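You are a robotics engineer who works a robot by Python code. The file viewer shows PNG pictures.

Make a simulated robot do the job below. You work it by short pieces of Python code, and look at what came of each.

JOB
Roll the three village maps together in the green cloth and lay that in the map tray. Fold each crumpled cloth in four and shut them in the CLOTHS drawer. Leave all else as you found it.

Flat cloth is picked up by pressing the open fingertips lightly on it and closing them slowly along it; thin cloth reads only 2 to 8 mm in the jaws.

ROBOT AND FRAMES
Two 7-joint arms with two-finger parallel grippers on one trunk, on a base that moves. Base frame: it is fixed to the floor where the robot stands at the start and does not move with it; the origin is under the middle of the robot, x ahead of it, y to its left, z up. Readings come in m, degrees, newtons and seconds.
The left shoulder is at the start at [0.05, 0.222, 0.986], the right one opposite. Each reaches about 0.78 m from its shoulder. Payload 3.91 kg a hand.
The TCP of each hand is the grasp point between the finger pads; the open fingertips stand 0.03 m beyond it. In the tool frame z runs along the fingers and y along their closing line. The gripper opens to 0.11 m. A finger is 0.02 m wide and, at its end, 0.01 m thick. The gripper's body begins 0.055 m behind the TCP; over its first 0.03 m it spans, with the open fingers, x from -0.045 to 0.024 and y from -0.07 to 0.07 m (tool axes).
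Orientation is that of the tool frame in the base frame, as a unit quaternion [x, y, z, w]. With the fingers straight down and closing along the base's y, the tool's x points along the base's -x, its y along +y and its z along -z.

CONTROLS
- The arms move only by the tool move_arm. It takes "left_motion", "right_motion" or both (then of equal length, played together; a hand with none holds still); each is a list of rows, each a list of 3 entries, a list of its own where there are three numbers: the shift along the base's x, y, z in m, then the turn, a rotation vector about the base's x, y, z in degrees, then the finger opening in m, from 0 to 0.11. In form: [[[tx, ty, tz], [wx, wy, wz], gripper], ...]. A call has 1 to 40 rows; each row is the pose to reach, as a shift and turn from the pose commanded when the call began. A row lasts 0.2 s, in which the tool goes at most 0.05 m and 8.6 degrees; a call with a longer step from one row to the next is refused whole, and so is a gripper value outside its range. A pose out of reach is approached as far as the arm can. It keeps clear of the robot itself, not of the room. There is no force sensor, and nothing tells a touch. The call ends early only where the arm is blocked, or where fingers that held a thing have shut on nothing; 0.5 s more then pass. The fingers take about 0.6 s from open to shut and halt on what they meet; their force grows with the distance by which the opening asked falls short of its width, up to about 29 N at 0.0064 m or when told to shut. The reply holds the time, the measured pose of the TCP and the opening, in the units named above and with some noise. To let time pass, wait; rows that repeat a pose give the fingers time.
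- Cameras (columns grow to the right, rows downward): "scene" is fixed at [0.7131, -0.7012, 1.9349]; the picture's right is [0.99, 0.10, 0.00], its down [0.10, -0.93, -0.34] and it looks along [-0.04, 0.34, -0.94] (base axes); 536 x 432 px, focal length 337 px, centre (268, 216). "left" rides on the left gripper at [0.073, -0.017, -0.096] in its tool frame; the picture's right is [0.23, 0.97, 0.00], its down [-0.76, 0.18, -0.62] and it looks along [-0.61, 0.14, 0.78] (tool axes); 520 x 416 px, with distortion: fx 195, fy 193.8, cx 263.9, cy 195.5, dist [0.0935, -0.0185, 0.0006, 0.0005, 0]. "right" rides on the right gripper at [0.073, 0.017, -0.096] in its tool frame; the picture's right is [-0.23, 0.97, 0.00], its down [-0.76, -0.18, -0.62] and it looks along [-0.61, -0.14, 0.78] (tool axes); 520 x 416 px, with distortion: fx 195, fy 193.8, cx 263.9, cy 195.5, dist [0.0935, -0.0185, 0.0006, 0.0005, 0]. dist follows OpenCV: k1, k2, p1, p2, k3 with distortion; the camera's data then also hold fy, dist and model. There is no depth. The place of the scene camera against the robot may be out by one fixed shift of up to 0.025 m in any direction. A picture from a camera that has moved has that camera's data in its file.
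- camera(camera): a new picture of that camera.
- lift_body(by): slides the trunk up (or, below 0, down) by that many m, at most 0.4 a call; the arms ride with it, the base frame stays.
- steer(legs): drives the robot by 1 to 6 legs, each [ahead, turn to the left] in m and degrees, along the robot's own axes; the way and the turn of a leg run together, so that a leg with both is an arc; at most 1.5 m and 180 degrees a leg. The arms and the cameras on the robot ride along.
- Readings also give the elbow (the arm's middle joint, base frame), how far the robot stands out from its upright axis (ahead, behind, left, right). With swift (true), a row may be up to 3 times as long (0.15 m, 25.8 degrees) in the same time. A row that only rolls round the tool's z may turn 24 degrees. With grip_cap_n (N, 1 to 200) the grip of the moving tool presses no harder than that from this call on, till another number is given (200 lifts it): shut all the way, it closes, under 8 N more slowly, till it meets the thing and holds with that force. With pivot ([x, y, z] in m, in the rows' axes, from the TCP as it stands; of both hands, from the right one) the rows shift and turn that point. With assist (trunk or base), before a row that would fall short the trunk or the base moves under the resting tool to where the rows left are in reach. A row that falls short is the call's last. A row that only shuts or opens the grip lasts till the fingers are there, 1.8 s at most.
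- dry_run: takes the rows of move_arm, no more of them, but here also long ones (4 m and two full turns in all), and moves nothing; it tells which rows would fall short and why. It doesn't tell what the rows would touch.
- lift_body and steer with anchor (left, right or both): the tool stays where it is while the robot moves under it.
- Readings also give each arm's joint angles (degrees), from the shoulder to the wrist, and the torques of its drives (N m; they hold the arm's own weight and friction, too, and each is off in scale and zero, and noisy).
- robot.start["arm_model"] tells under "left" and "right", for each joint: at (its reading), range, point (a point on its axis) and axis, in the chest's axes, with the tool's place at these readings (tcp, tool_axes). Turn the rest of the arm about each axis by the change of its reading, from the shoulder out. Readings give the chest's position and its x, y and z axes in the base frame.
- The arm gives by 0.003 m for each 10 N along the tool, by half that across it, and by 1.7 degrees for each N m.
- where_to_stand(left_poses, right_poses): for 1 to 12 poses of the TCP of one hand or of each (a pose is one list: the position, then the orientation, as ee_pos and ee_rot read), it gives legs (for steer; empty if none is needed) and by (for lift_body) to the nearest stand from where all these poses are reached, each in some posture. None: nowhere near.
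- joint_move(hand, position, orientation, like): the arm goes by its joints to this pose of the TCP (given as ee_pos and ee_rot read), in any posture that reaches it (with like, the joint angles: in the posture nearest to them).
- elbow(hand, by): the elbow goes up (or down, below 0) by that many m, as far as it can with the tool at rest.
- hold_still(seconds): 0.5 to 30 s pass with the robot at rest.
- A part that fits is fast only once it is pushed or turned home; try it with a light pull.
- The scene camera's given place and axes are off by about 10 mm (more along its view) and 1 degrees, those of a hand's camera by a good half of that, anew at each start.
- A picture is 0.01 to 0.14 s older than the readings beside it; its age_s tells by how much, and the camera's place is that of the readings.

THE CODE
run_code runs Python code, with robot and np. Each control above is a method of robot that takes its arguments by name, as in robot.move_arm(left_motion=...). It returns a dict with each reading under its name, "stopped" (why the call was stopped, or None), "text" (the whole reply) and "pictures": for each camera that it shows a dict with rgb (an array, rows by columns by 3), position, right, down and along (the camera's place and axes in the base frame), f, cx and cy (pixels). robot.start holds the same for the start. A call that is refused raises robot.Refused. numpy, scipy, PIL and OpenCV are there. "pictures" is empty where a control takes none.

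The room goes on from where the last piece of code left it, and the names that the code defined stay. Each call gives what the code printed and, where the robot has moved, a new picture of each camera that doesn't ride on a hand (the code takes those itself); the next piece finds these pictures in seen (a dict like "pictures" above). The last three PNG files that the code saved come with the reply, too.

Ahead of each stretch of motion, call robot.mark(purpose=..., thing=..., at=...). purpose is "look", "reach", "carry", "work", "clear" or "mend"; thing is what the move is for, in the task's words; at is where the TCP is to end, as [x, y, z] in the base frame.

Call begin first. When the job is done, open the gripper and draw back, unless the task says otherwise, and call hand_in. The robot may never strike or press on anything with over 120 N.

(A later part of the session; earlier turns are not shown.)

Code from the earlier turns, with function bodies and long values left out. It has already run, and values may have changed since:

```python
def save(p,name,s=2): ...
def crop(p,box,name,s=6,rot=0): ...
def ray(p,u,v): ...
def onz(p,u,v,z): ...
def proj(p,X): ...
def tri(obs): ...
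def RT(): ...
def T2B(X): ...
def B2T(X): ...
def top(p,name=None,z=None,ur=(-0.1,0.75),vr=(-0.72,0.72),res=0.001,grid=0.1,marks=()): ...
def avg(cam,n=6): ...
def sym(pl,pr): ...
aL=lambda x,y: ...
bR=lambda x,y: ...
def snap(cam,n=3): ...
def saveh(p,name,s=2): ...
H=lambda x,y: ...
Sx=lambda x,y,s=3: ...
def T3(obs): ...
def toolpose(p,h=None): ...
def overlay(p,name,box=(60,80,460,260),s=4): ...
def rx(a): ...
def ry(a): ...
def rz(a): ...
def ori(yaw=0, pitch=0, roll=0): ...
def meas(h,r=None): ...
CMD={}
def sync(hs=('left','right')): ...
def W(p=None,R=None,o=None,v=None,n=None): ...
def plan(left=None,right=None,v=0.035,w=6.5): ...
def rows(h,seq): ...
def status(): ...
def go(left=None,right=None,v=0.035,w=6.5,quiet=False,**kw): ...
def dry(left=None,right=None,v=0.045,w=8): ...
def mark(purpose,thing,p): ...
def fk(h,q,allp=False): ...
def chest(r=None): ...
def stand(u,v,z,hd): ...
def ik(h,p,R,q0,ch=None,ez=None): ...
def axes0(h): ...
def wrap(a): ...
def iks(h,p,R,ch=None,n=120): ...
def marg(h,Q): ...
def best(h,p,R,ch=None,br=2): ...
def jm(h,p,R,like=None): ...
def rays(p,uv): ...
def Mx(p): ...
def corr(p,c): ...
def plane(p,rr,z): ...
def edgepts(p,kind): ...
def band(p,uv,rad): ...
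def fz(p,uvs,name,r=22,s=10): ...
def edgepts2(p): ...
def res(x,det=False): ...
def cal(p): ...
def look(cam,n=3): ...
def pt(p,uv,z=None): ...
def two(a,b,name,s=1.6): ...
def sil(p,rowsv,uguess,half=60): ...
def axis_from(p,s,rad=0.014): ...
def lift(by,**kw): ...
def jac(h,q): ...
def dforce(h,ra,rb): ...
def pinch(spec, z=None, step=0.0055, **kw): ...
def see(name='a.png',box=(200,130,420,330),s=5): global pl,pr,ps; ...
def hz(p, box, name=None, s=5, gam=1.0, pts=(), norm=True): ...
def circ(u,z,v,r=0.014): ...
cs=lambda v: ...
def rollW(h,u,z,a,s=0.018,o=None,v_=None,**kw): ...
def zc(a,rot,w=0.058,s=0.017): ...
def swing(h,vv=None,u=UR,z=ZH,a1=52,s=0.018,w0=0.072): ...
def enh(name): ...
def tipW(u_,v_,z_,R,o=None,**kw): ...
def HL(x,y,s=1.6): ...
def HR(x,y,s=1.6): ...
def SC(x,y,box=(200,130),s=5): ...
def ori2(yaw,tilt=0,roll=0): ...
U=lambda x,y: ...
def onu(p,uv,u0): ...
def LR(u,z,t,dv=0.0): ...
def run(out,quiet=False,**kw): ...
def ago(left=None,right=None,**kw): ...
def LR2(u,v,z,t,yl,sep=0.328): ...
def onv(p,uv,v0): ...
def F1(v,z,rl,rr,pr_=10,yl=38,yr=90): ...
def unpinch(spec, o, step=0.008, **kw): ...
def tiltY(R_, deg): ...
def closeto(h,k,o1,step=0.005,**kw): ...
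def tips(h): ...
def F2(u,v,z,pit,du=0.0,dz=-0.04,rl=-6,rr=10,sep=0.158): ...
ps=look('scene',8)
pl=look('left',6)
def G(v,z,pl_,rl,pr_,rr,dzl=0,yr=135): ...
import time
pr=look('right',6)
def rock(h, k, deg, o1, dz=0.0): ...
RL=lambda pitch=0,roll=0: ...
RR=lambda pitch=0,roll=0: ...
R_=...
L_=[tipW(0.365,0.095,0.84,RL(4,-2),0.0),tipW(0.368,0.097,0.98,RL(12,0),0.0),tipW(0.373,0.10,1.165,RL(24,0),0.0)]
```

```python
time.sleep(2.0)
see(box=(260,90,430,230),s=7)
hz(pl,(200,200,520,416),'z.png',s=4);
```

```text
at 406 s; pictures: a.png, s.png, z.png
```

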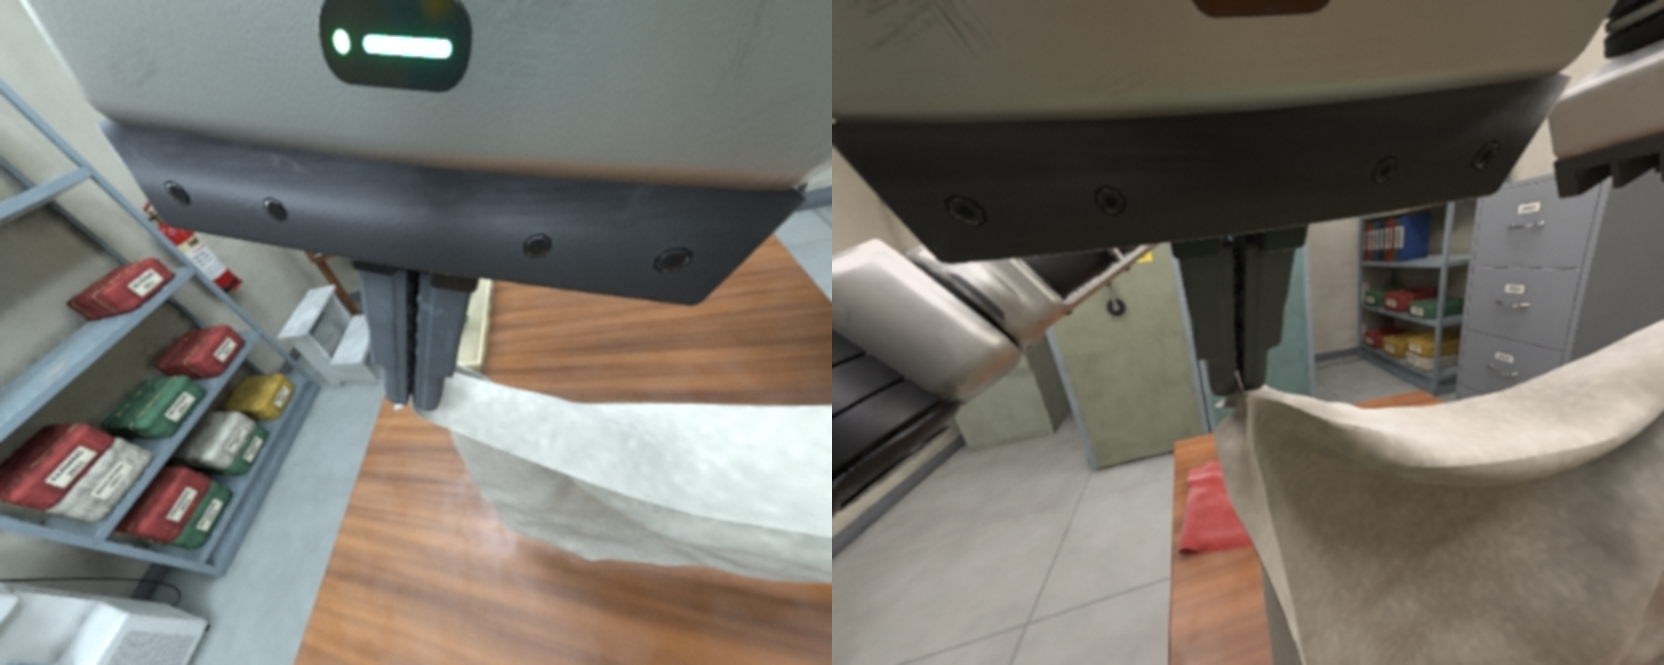

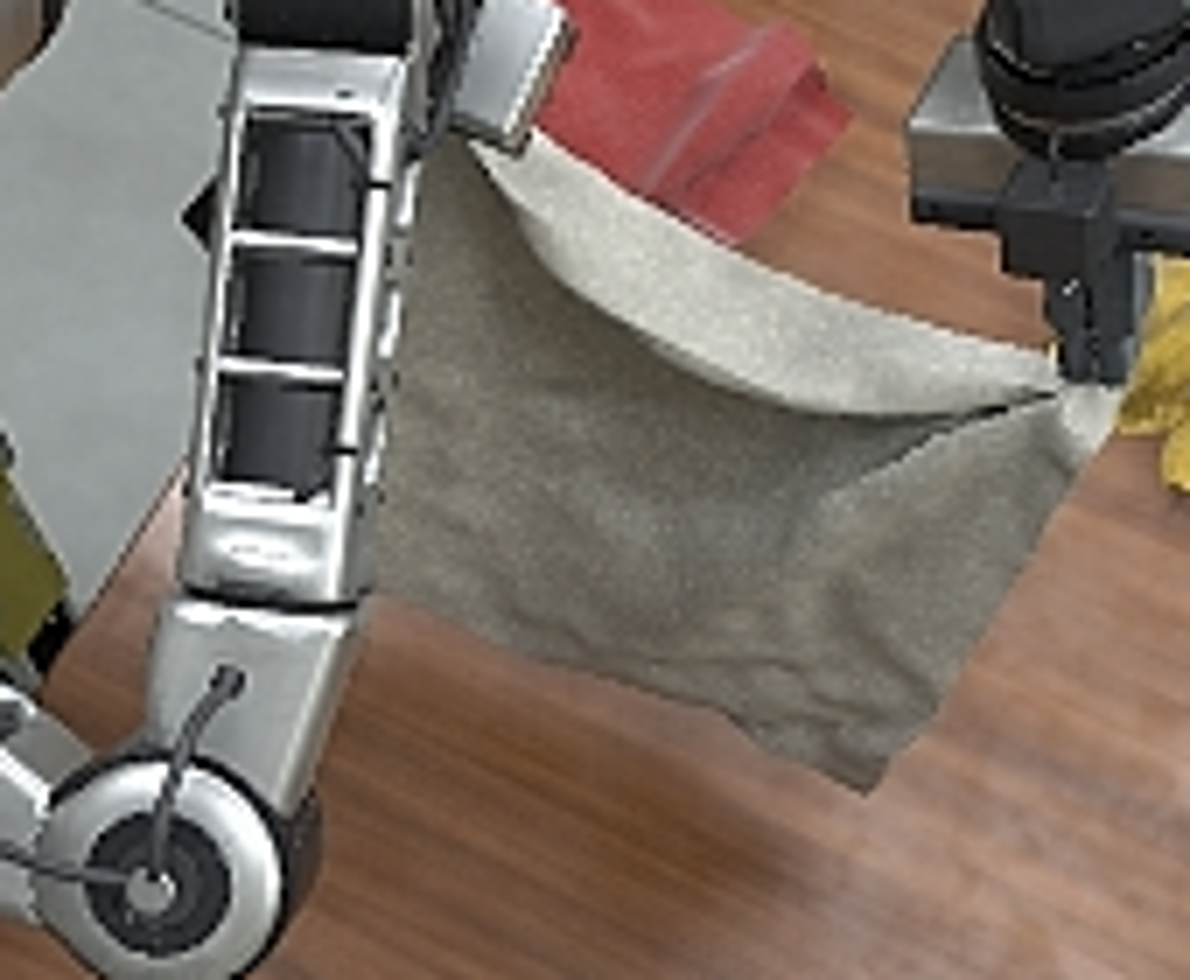

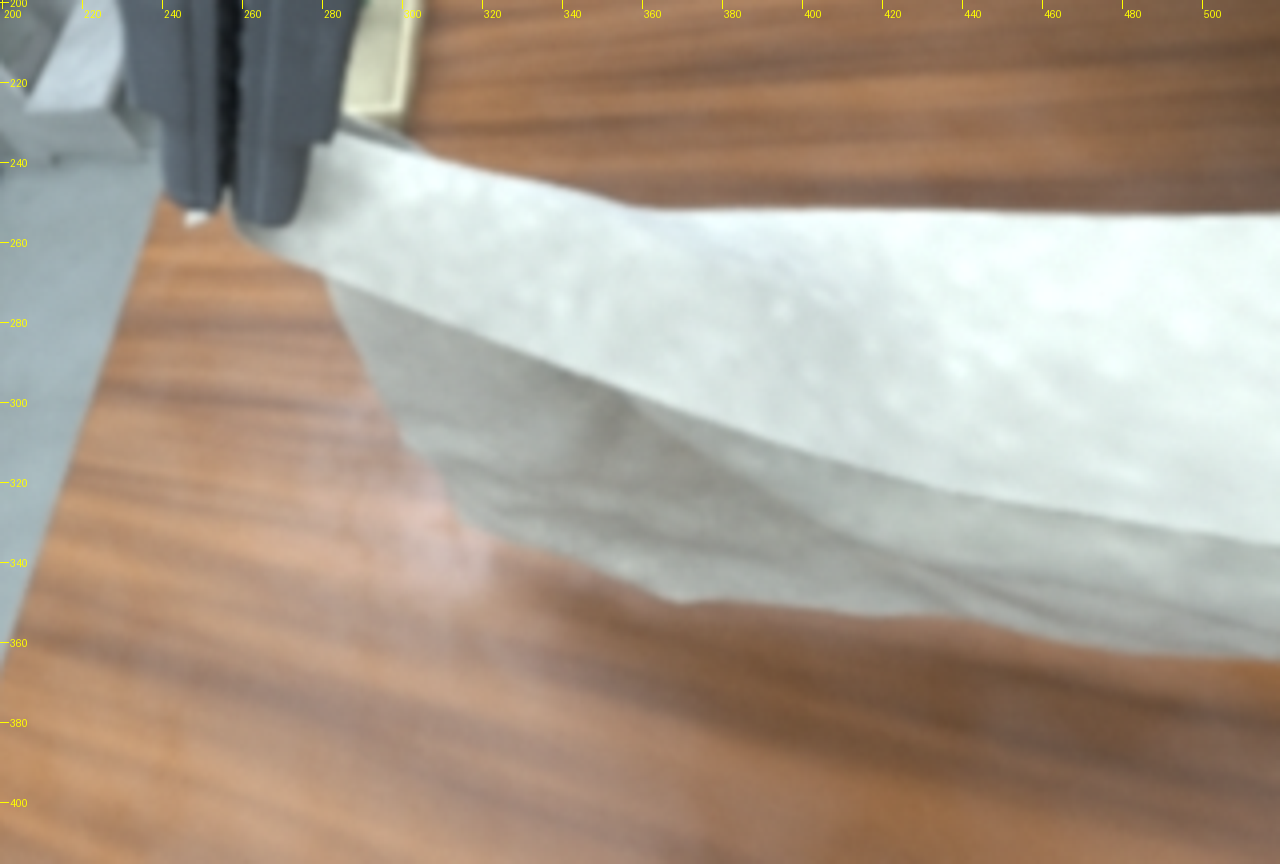

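```python
print(T3([(pl,*U(315,330)),(ps,260+866/7-0.5,90+795/7-0.5)]))
print(onv(ps,(260+866/7-0.5,90+795/7-0.5),0.08), onv(ps,(260+380/7-0.5,90+598/7-0.5),0.08))
print(onv(ps,(260+760/7-0.5,90+255/7-0.5),0.11),onv(ps,(260+1060/7-0.5,90+360/7-0.5),0.11))
```

```text
(array([0.3974, 0.0748, 0.8363]), [0.0001, 0.0001])
[0.3984 0.08   0.8268] [0.1305 0.08   0.7869]
[0.2412 0.11   1.1303] [0.361  0.11   1.1454]
at 406 s; pictures: none, as the robot has not moved
```

```python
P=[(0.05,1.148,28,24,-3),(-0.05,1.078,16,22,-10),(-0.14,1.003,6,18,-16),(-0.185,0.968,2,16,-19)]
R_=[tipW(0.097,v_,z_,RR(0,rr),0.0) for v_,z_,rr,lp,lr in P]
L_=[tipW(0.376,v_,z_,RL(lp,lr),0.0) for v_,z_,rr,lp,lr in P]
mark('work','white cloth',(0.097,-0.186,0.998))
ago(left=L_,right=R_,v=0.026)
see(box=(250,130,420,300),s=6)
```

```text
8 rows; every row is in reach
left [ 0.3672 -0.1752  0.9957] err mm [-1.  -0.   0.4] deg 0.3 open 0.0024 q [95.6, 1.7, -98.4, 67.4, 91.2, -60.6, -24.0] el [0.18 0.14 1.19]
right [ 0.0969 -0.1863  0.9978] err mm [-0.1 -0.3 -0.2] deg 0.3 open 0.0022 q [78.0, 42.0, -72.6, 139.6, 91.2, -101.1, 4.6] el [ 0.1  -0.47  1.12]
t 409.2 stopped None chest [-0.1676 -0.0582  1.1663]
at 409 s; pictures: scene, a.png, s.png
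```

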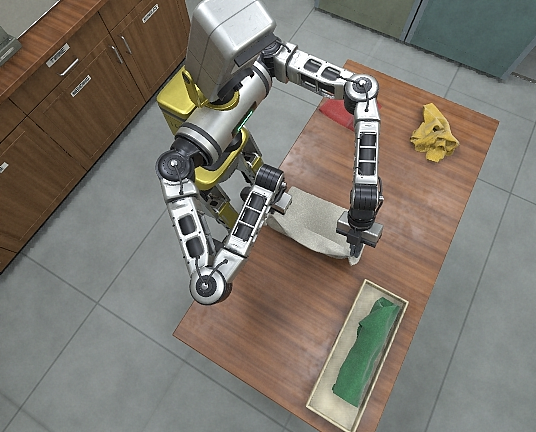

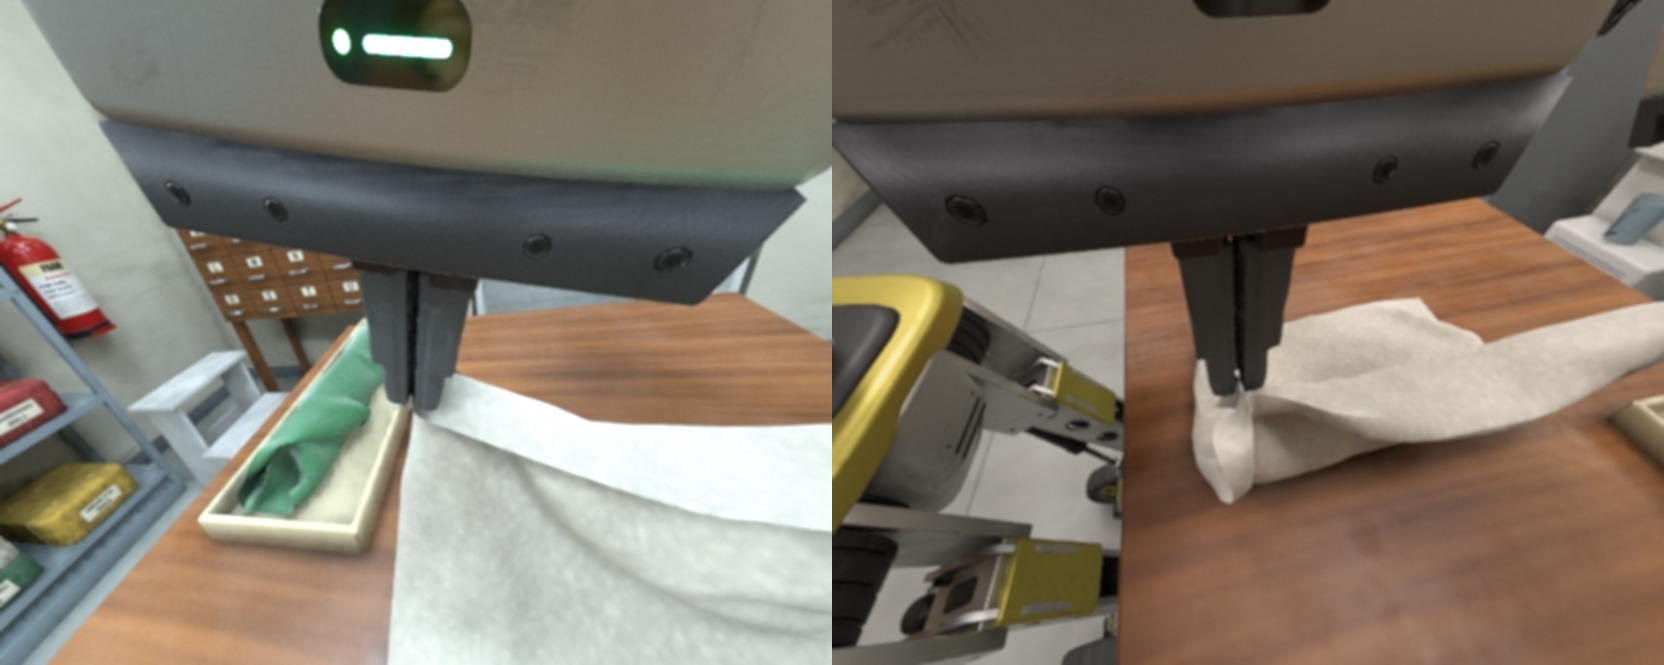

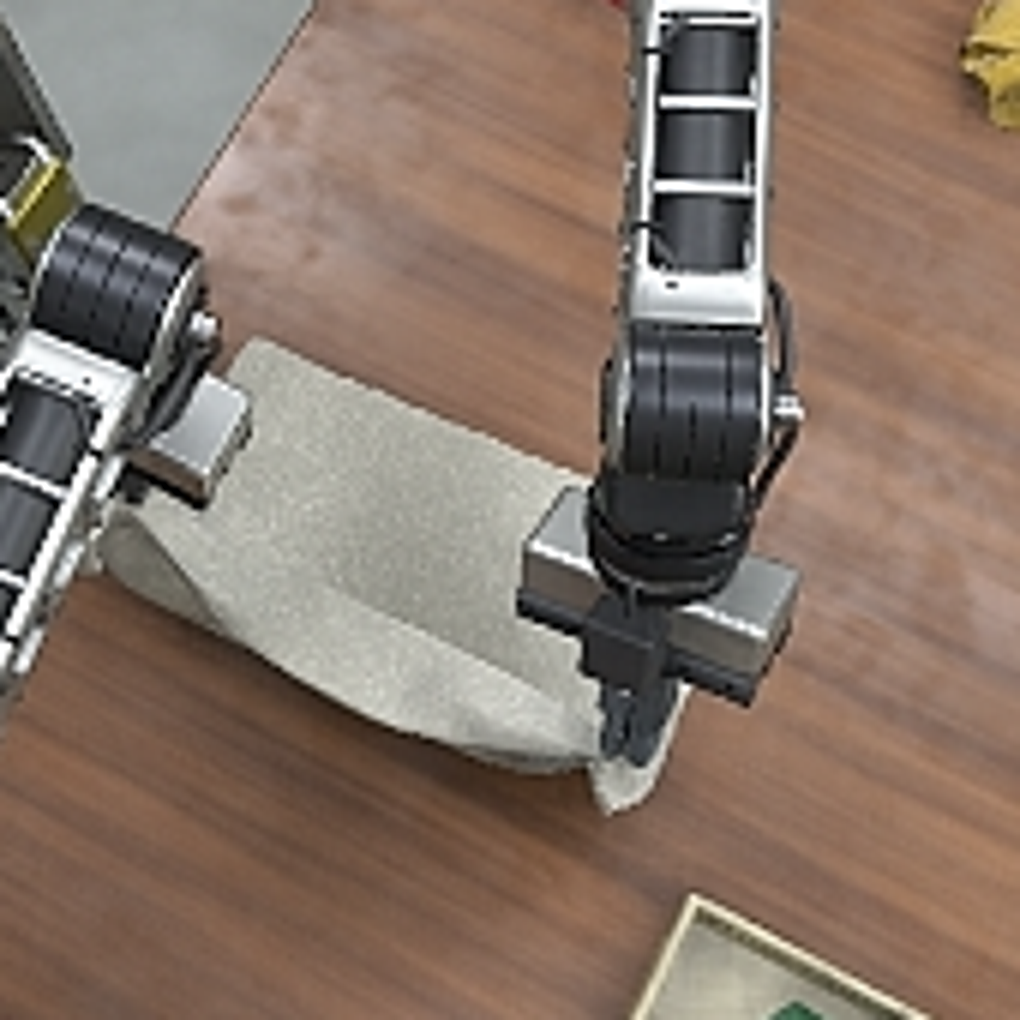

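```python
print(pt(ps,(250+252/6-.5,130+338/6-.5),0.798), pt(ps,(250+585/6-.5,130+477/6-.5),0.798))
print(pt(pr,U(367,186),0.798),pt(pr,U(282,202),0.798),pt(pr,U(405,215),0.798))
top(pr,'t.png',z=0.798,ur=(0.0,0.5),vr=(-0.25,0.15),res=0.0005,grid=0.05);
top(ps,'t2.png',z=0.798,ur=(0.0,0.5),vr=(-0.25,0.15),res=0.0005,grid=0.05);
```

```text
[ 0.0813 -0.0064  0.798 ] [0.298  0.0106 0.798 ]
[0.394 0.005 0.798] [0.2007 0.0028 0.798 ] [ 0.4103 -0.0865  0.798 ]
at 409 s; pictures: t.png, t2.png
```

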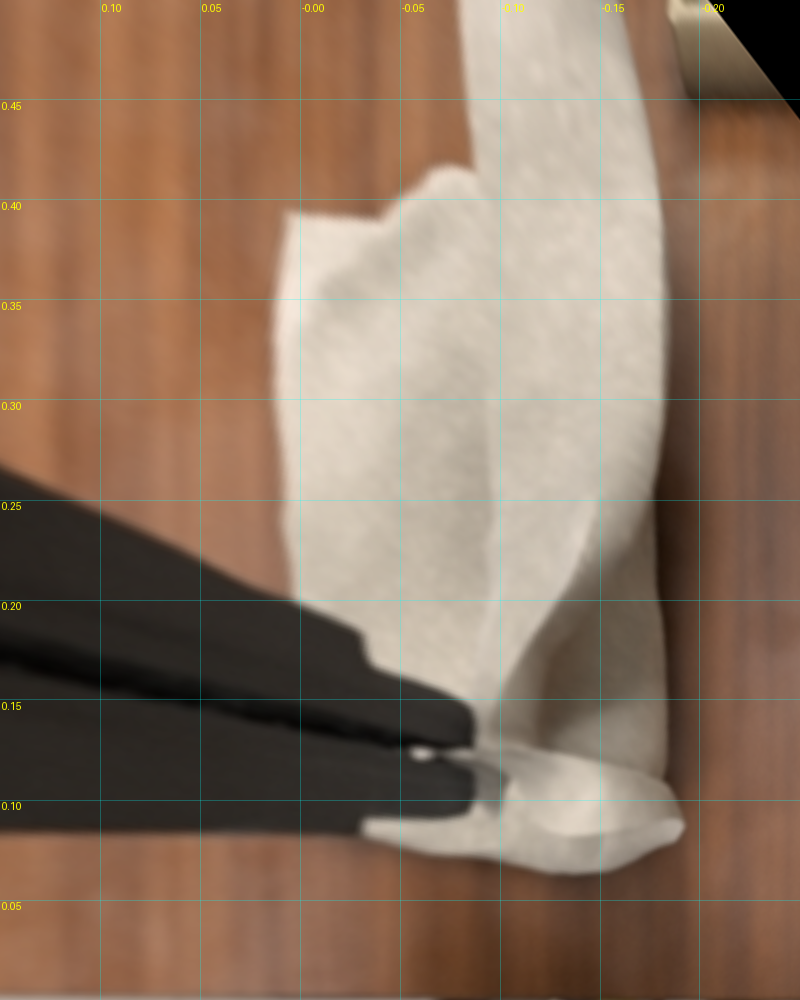

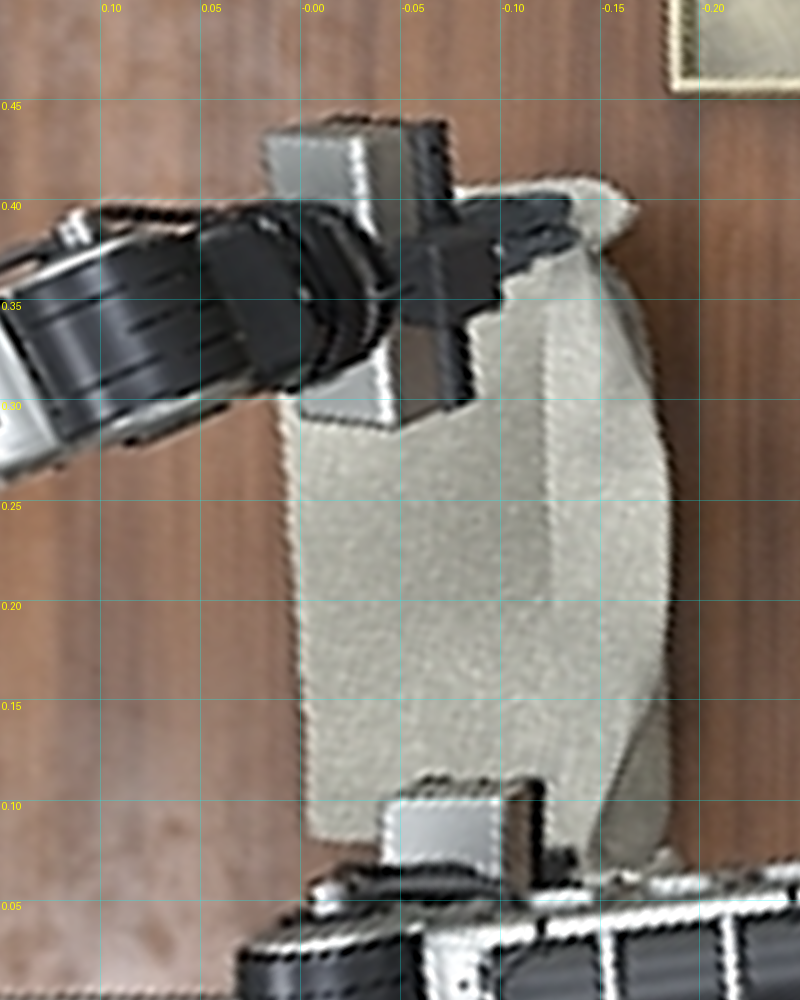

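```python
ps=look('scene',12); hz(ps,(255,175,325,245),'z.png',s=14)
pr=look('right',6); hz(pr,(200,170,330,330),'z2.png',s=6);
```

```text
at 409 s; pictures: z.png, z2.png
```

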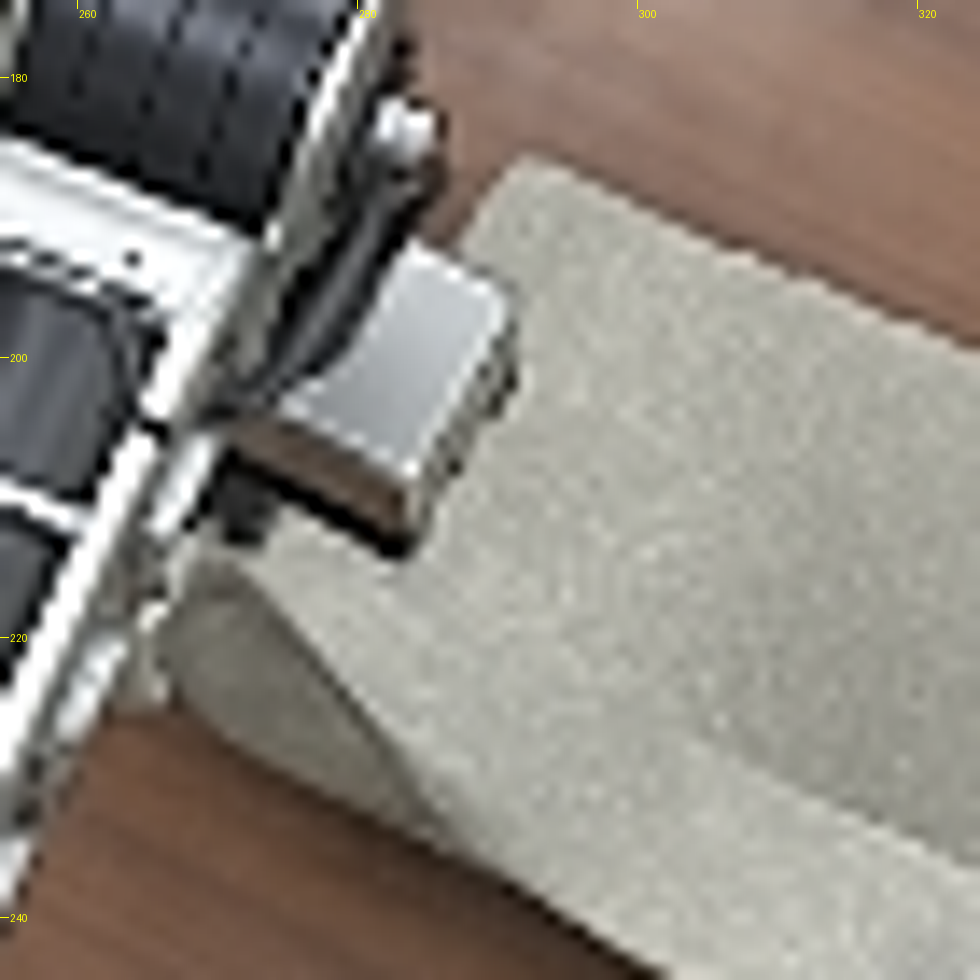

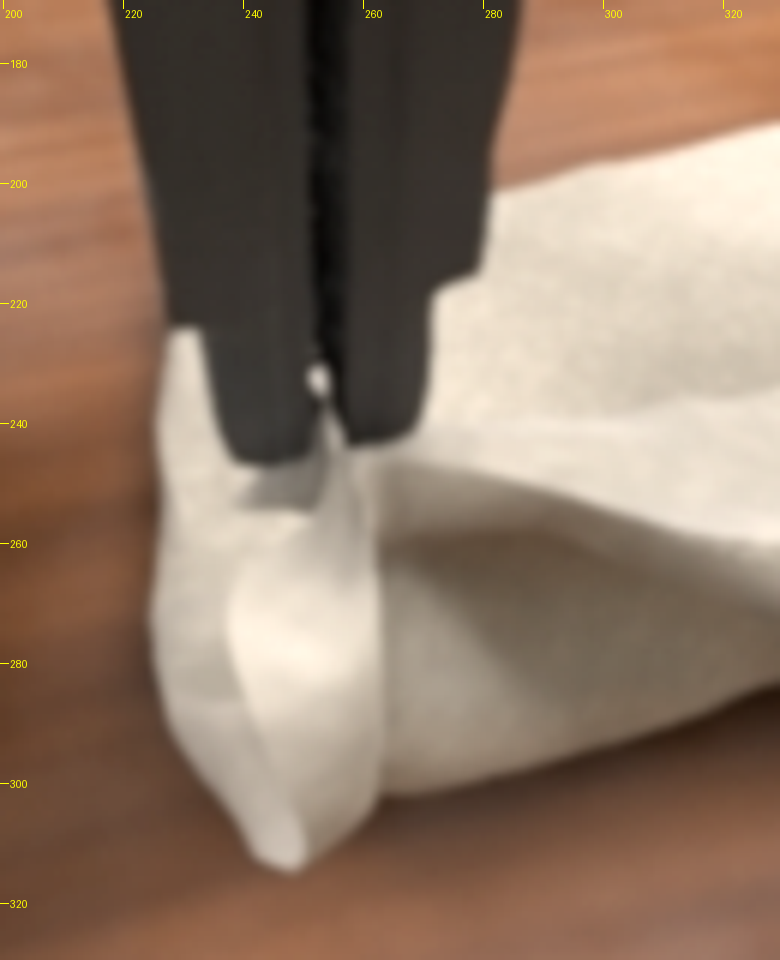

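```python
R_=[tipW(0.094,-0.135,0.937,RR(),0.0),tipW(0.09,-0.075,0.878,RR(),0.0),tipW(0.087,-0.028,0.826,RR(),0.0),tipW(0.086,-0.018,0.812,RR(),0.0,v=0.015)]
L_=[tipW(0.371,-0.13,0.937,RL(12,-13),0.0),tipW(0.361,-0.068,0.878,RL(6,-6),0.0),tipW(0.351,-0.018,0.826,RL(1,-1),0.0),tipW(0.348,-0.007,0.812,RL(),0.0,v=0.015)]
mark('work','white cloth',(0.086,-0.016,0.832))
ago(left=L_,right=R_,v=0.026)
see(box=(250,150,420,290),s=7)
```

```text
7 rows; every row is in reach
left [ 0.3472 -0.0064  0.8421] err mm [-0.8  0.6  0.1] deg 0.1 open 0.0024 q [84.8, 14.1, -108.9, 68.7, 92.6, -69.4, -33.5] el [0.18 0.21 1.13]
right [ 0.086  -0.0183  0.8412] err mm [ 0.  -0.3 -0.8] deg 0.2 open 0.0022 q [66.5, 5.7, -98.3, 111.5, 64.4, -89.4, 15.8] el [ 0.15 -0.3   1.04]
t 411.7 stopped None chest [-0.1676 -0.0584  1.1651]
at 412 s; pictures: scene, a.png, s.png
```

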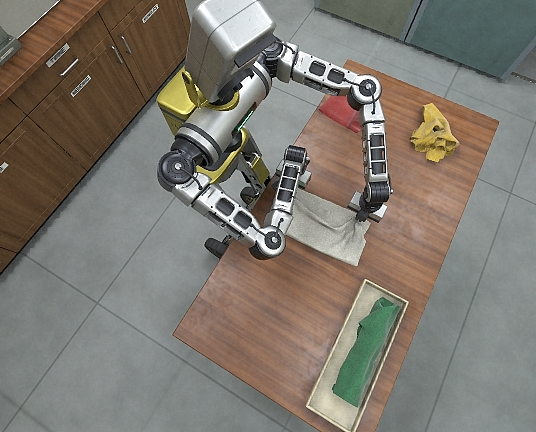

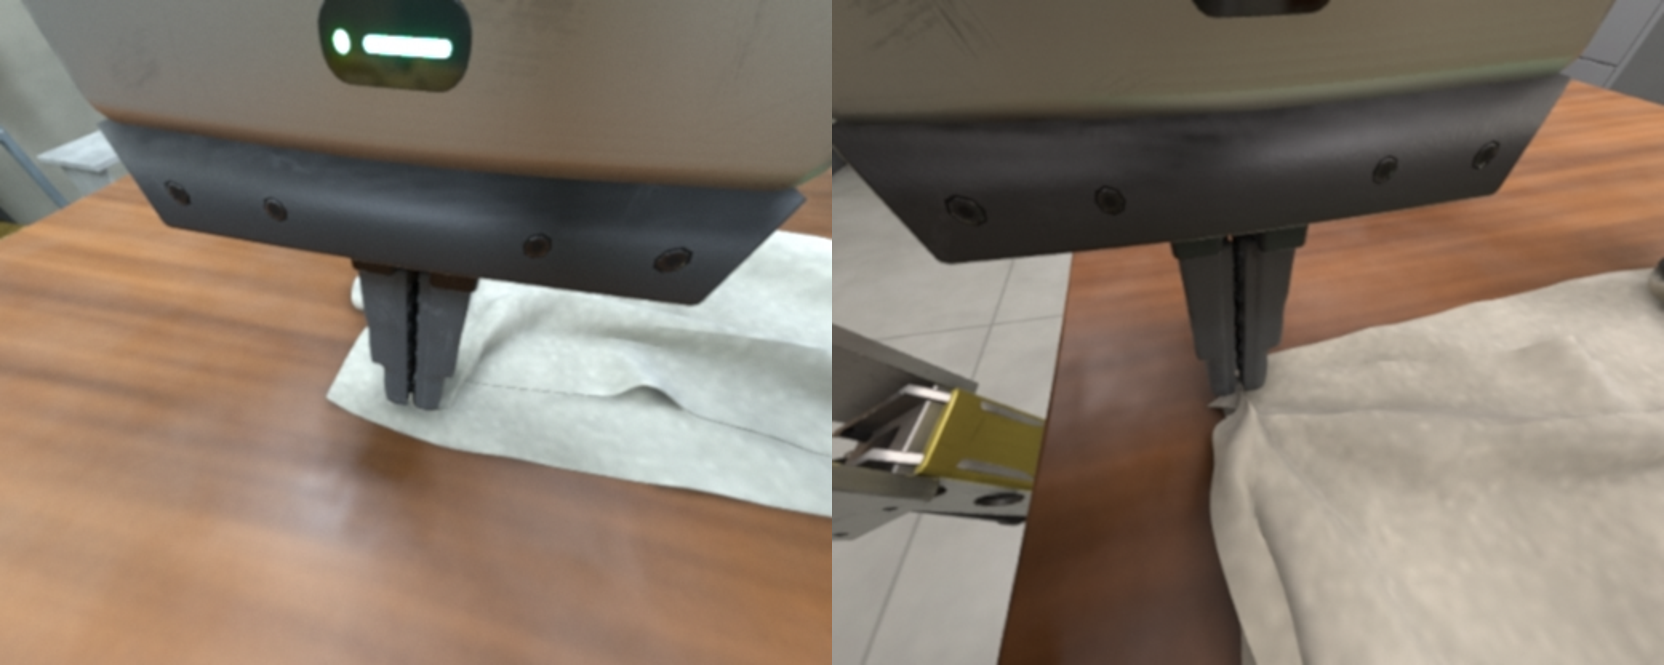

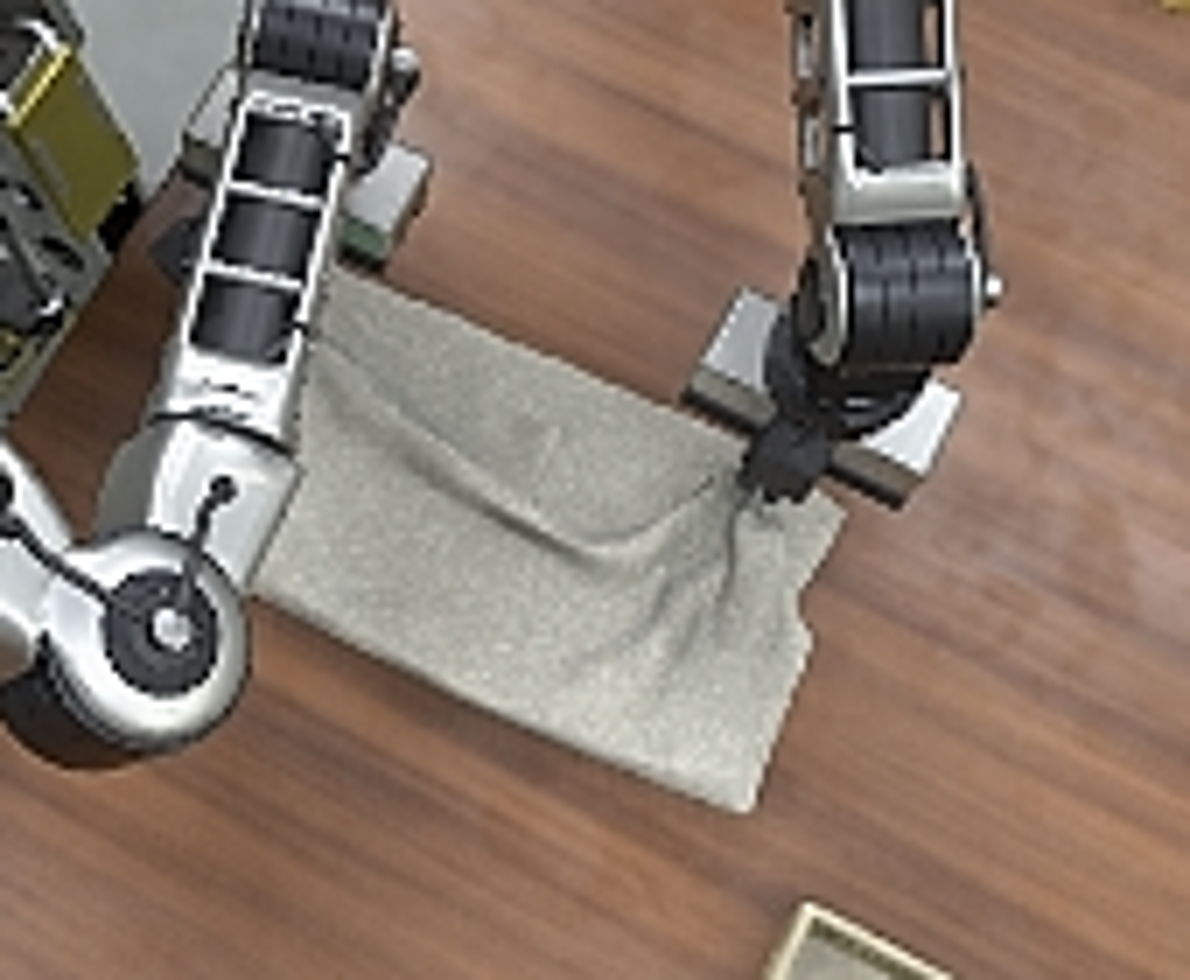

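```python
top(pl,'t.png',z=0.799,ur=(0.15,0.45),vr=(-0.15,0.07),res=0.0003,grid=0.02);
top(pr,'t2.png',z=0.799,ur=(0.02,0.32),vr=(-0.15,0.07),res=0.0003,grid=0.02);
top(ps,'t3.png',z=0.799,ur=(0.0,0.5),vr=(-0.25,0.15),res=0.0005,grid=0.05);
```

```text
at 412 s; pictures: t.png, t2.png, t3.png
```

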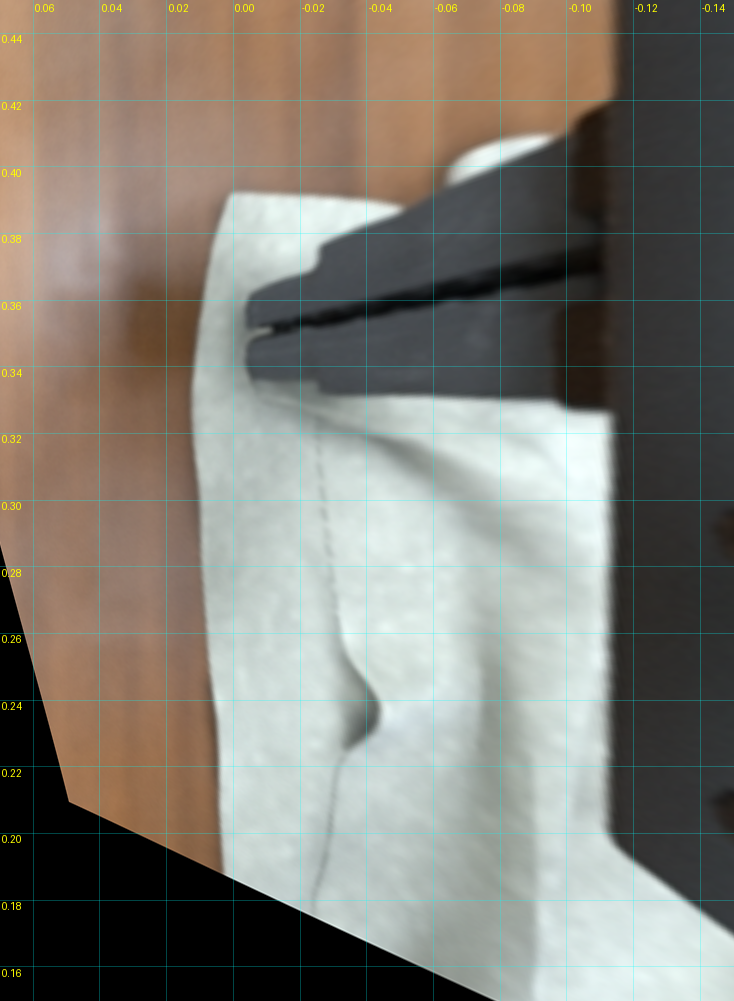

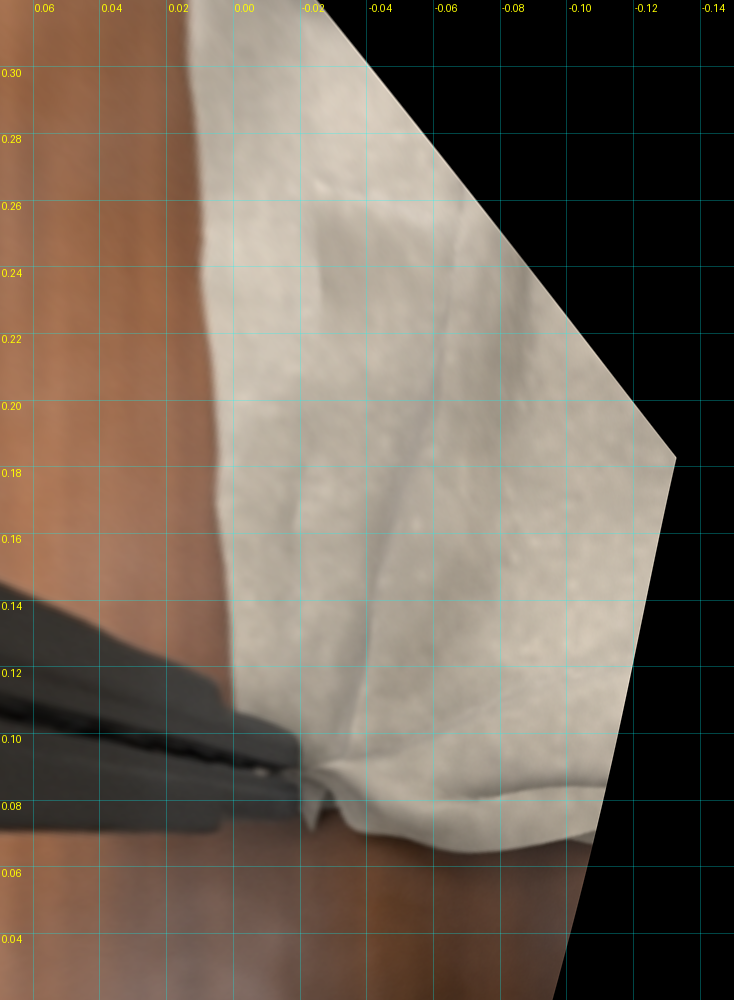

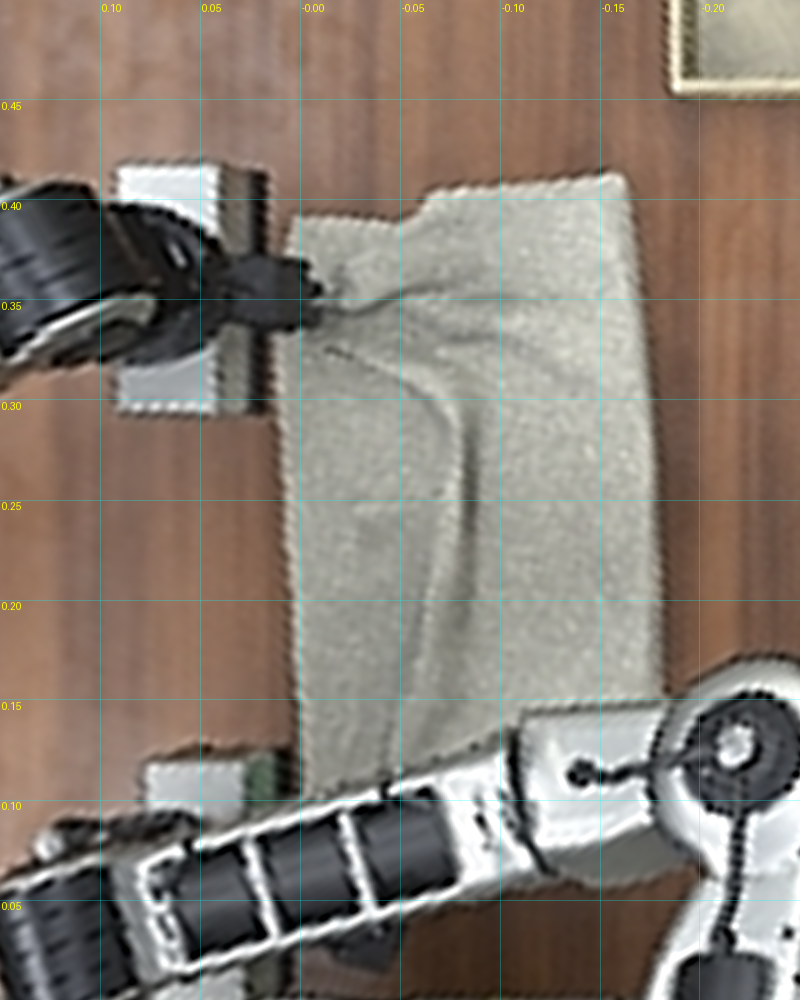

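```python
R_=[tipW(0.081,-0.004,0.817,RR(),0.0,v=0.015),tipW(0.082,-0.008,0.806,RR(),0.0,v=0.01),tipW(0.083,-0.011,0.802,RR(),0.0,v=0.012)]
L_=[tipW(0.366,0.009,0.819,RL(),0.0,v=0.015),tipW(0.365,0.006,0.807,RL(),0.0,v=0.01),tipW(0.346,0.001,0.803,RL(),0.0,v=0.012)]
ago(left=L_,right=R_)
see(box=(250,150,420,290),s=7)
top(pl,'t.png',z=0.799,ur=(0.15,0.45),vr=(-0.15,0.07),res=0.0003,grid=0.02);
```

```text
5 rows; every row is in reach
left [0.3447 0.0015 0.8331] err mm [-1.3  0.5  0.1] deg 0.3 open 0.0024 q [84.4, 15.0, -110.3, 69.6, 92.4, -67.7, -33.4] el [0.18 0.21 1.13]
right [ 0.0829 -0.011   0.8325] err mm [-0.1  0.   0.5] deg 0.2 open 0.0022 q [65.3, 4.3, -99.3, 109.7, 63.0, -88.6, 16.0] el [ 0.15 -0.29  1.04]
t 413.2 stopped None chest [-0.1675 -0.0584  1.1666]
at 413 s; pictures: scene, a.png, s.png, t.png
```

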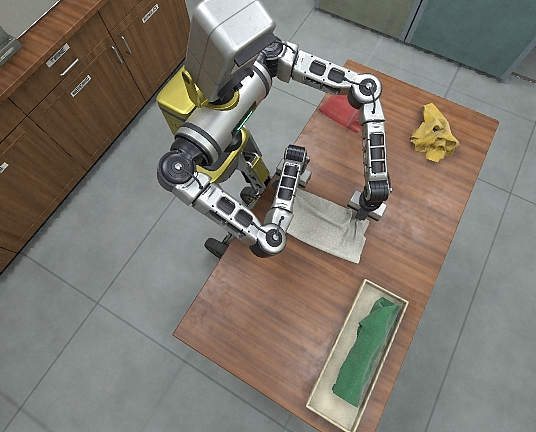

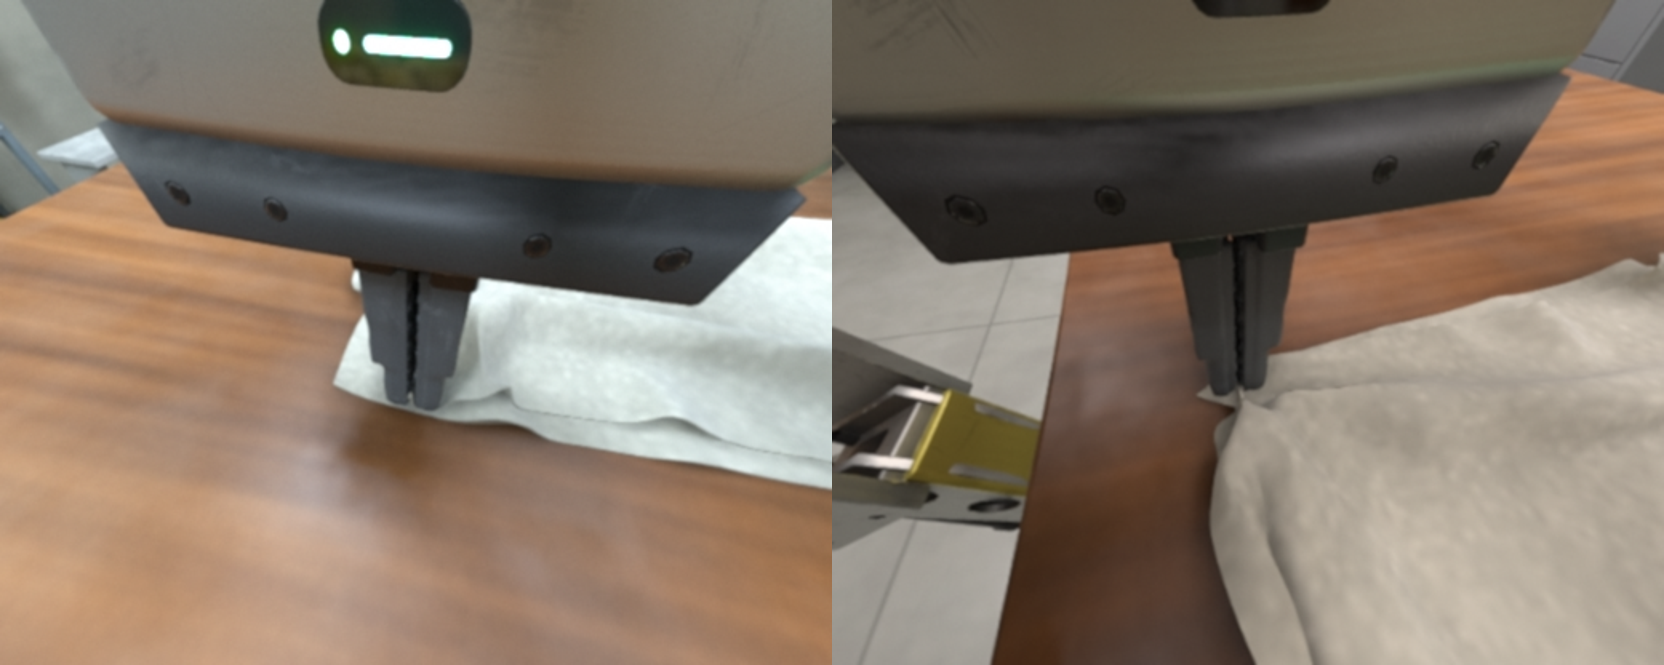

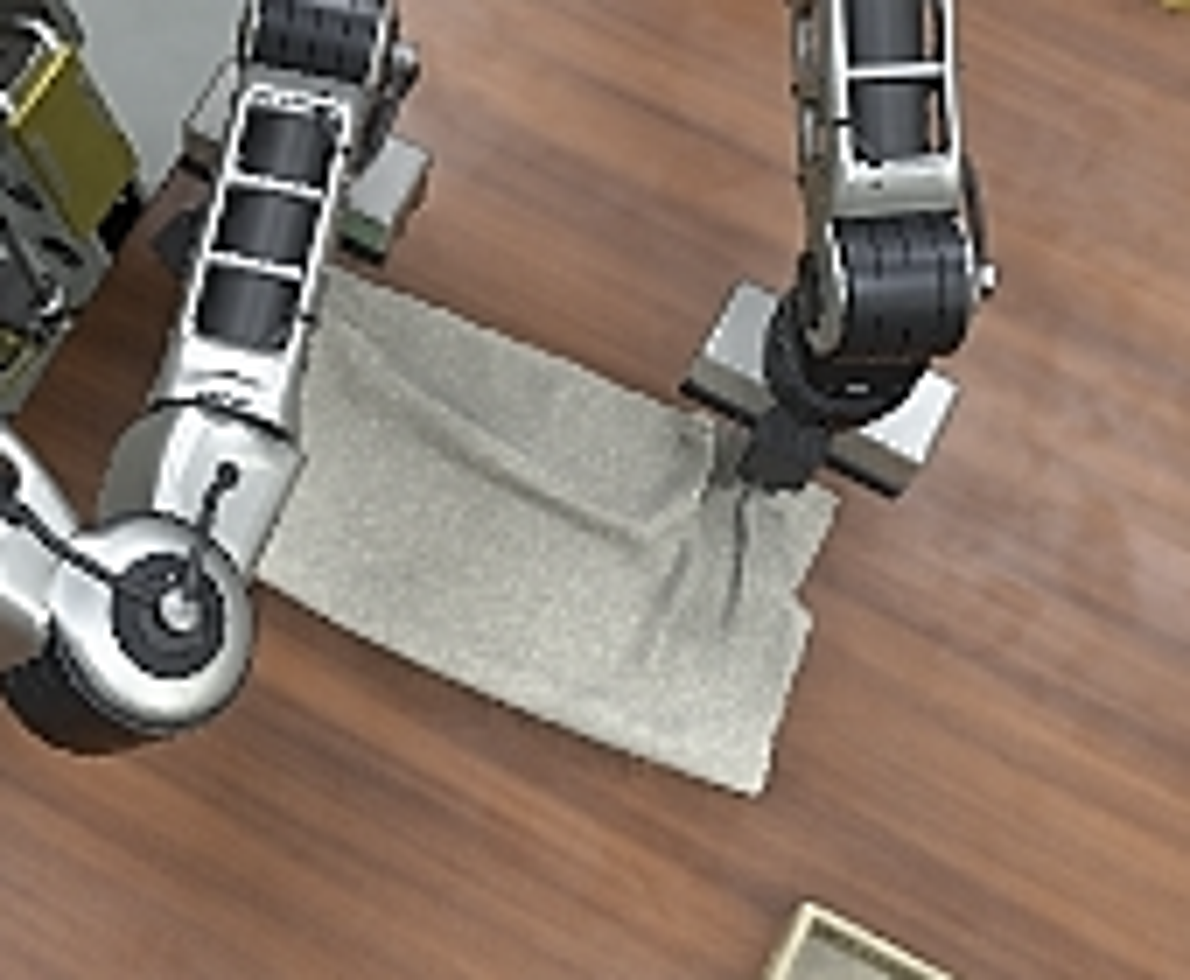

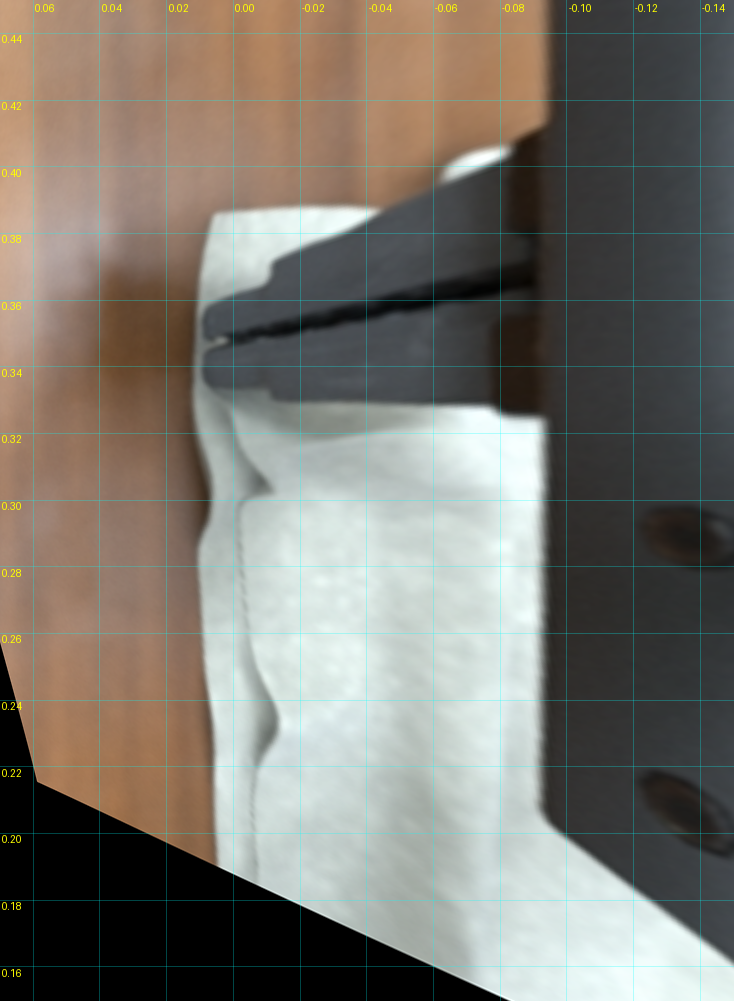

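```python
mark('clear','white cloth',(0.07,-0.011,0.86))
run({'right':[(CMD['right'][0]+CMD['right'][1][:,1]*(a-0.003)/2,CMD['right'][1],a) for a in (0.012,0.02,0.028,0.034,0.034)],
     'left':[(CMD['left'][0].copy(),CMD['left'][1],a) for a in (0.012,0.016,0.02,0.02,0.02)]},quiet=True)
mark('reach','white cloth far end',(0.382,-0.148,0.865))
R_=[tipW(0.068,-0.011,0.835,RR(),0.036,v=0.02),tipW(0.2,-0.10,0.865,ori(92),0.04),tipW(0.38,-0.152,0.84,ori(94),0.04)]
L_=[tipW(0.346,0.001,0.835,RL(),0.024),tipW(0.34,0.002,0.845,RL(),0.06),tipW(0.335,0.002,0.84,RL(),0.076)]
ago(left=L_,right=R_)
see(box=(250,150,420,290),s=7)
top(pl,'t.png',z=0.799,ur=(0.15,0.45),vr=(-0.2,0.07),res=0.0003,grid=0.02);
```

```text
12 rows; every row is in reach
left [0.3345 0.0028 0.8705] err mm [-0.5  0.8  0.5] deg 0.3 open 0.0763 q [88.2, 18.3, -108.2, 76.5, 92.9, -71.1, -30.4] el [0.18 0.23 1.15]
right [ 0.3804 -0.1529  0.8698] err mm [ 0.4 -0.9 -0.2] deg 0.2 open 0.0403 q [75.9, 12.7, -86.0, 57.9, 77.8, -83.6, -50.4] el [ 0.16 -0.34  1.1 ]
t 417.3 stopped None chest [-0.1676 -0.0584  1.1668]
at 417 s; pictures: scene, a.png, s.png, t.png
```

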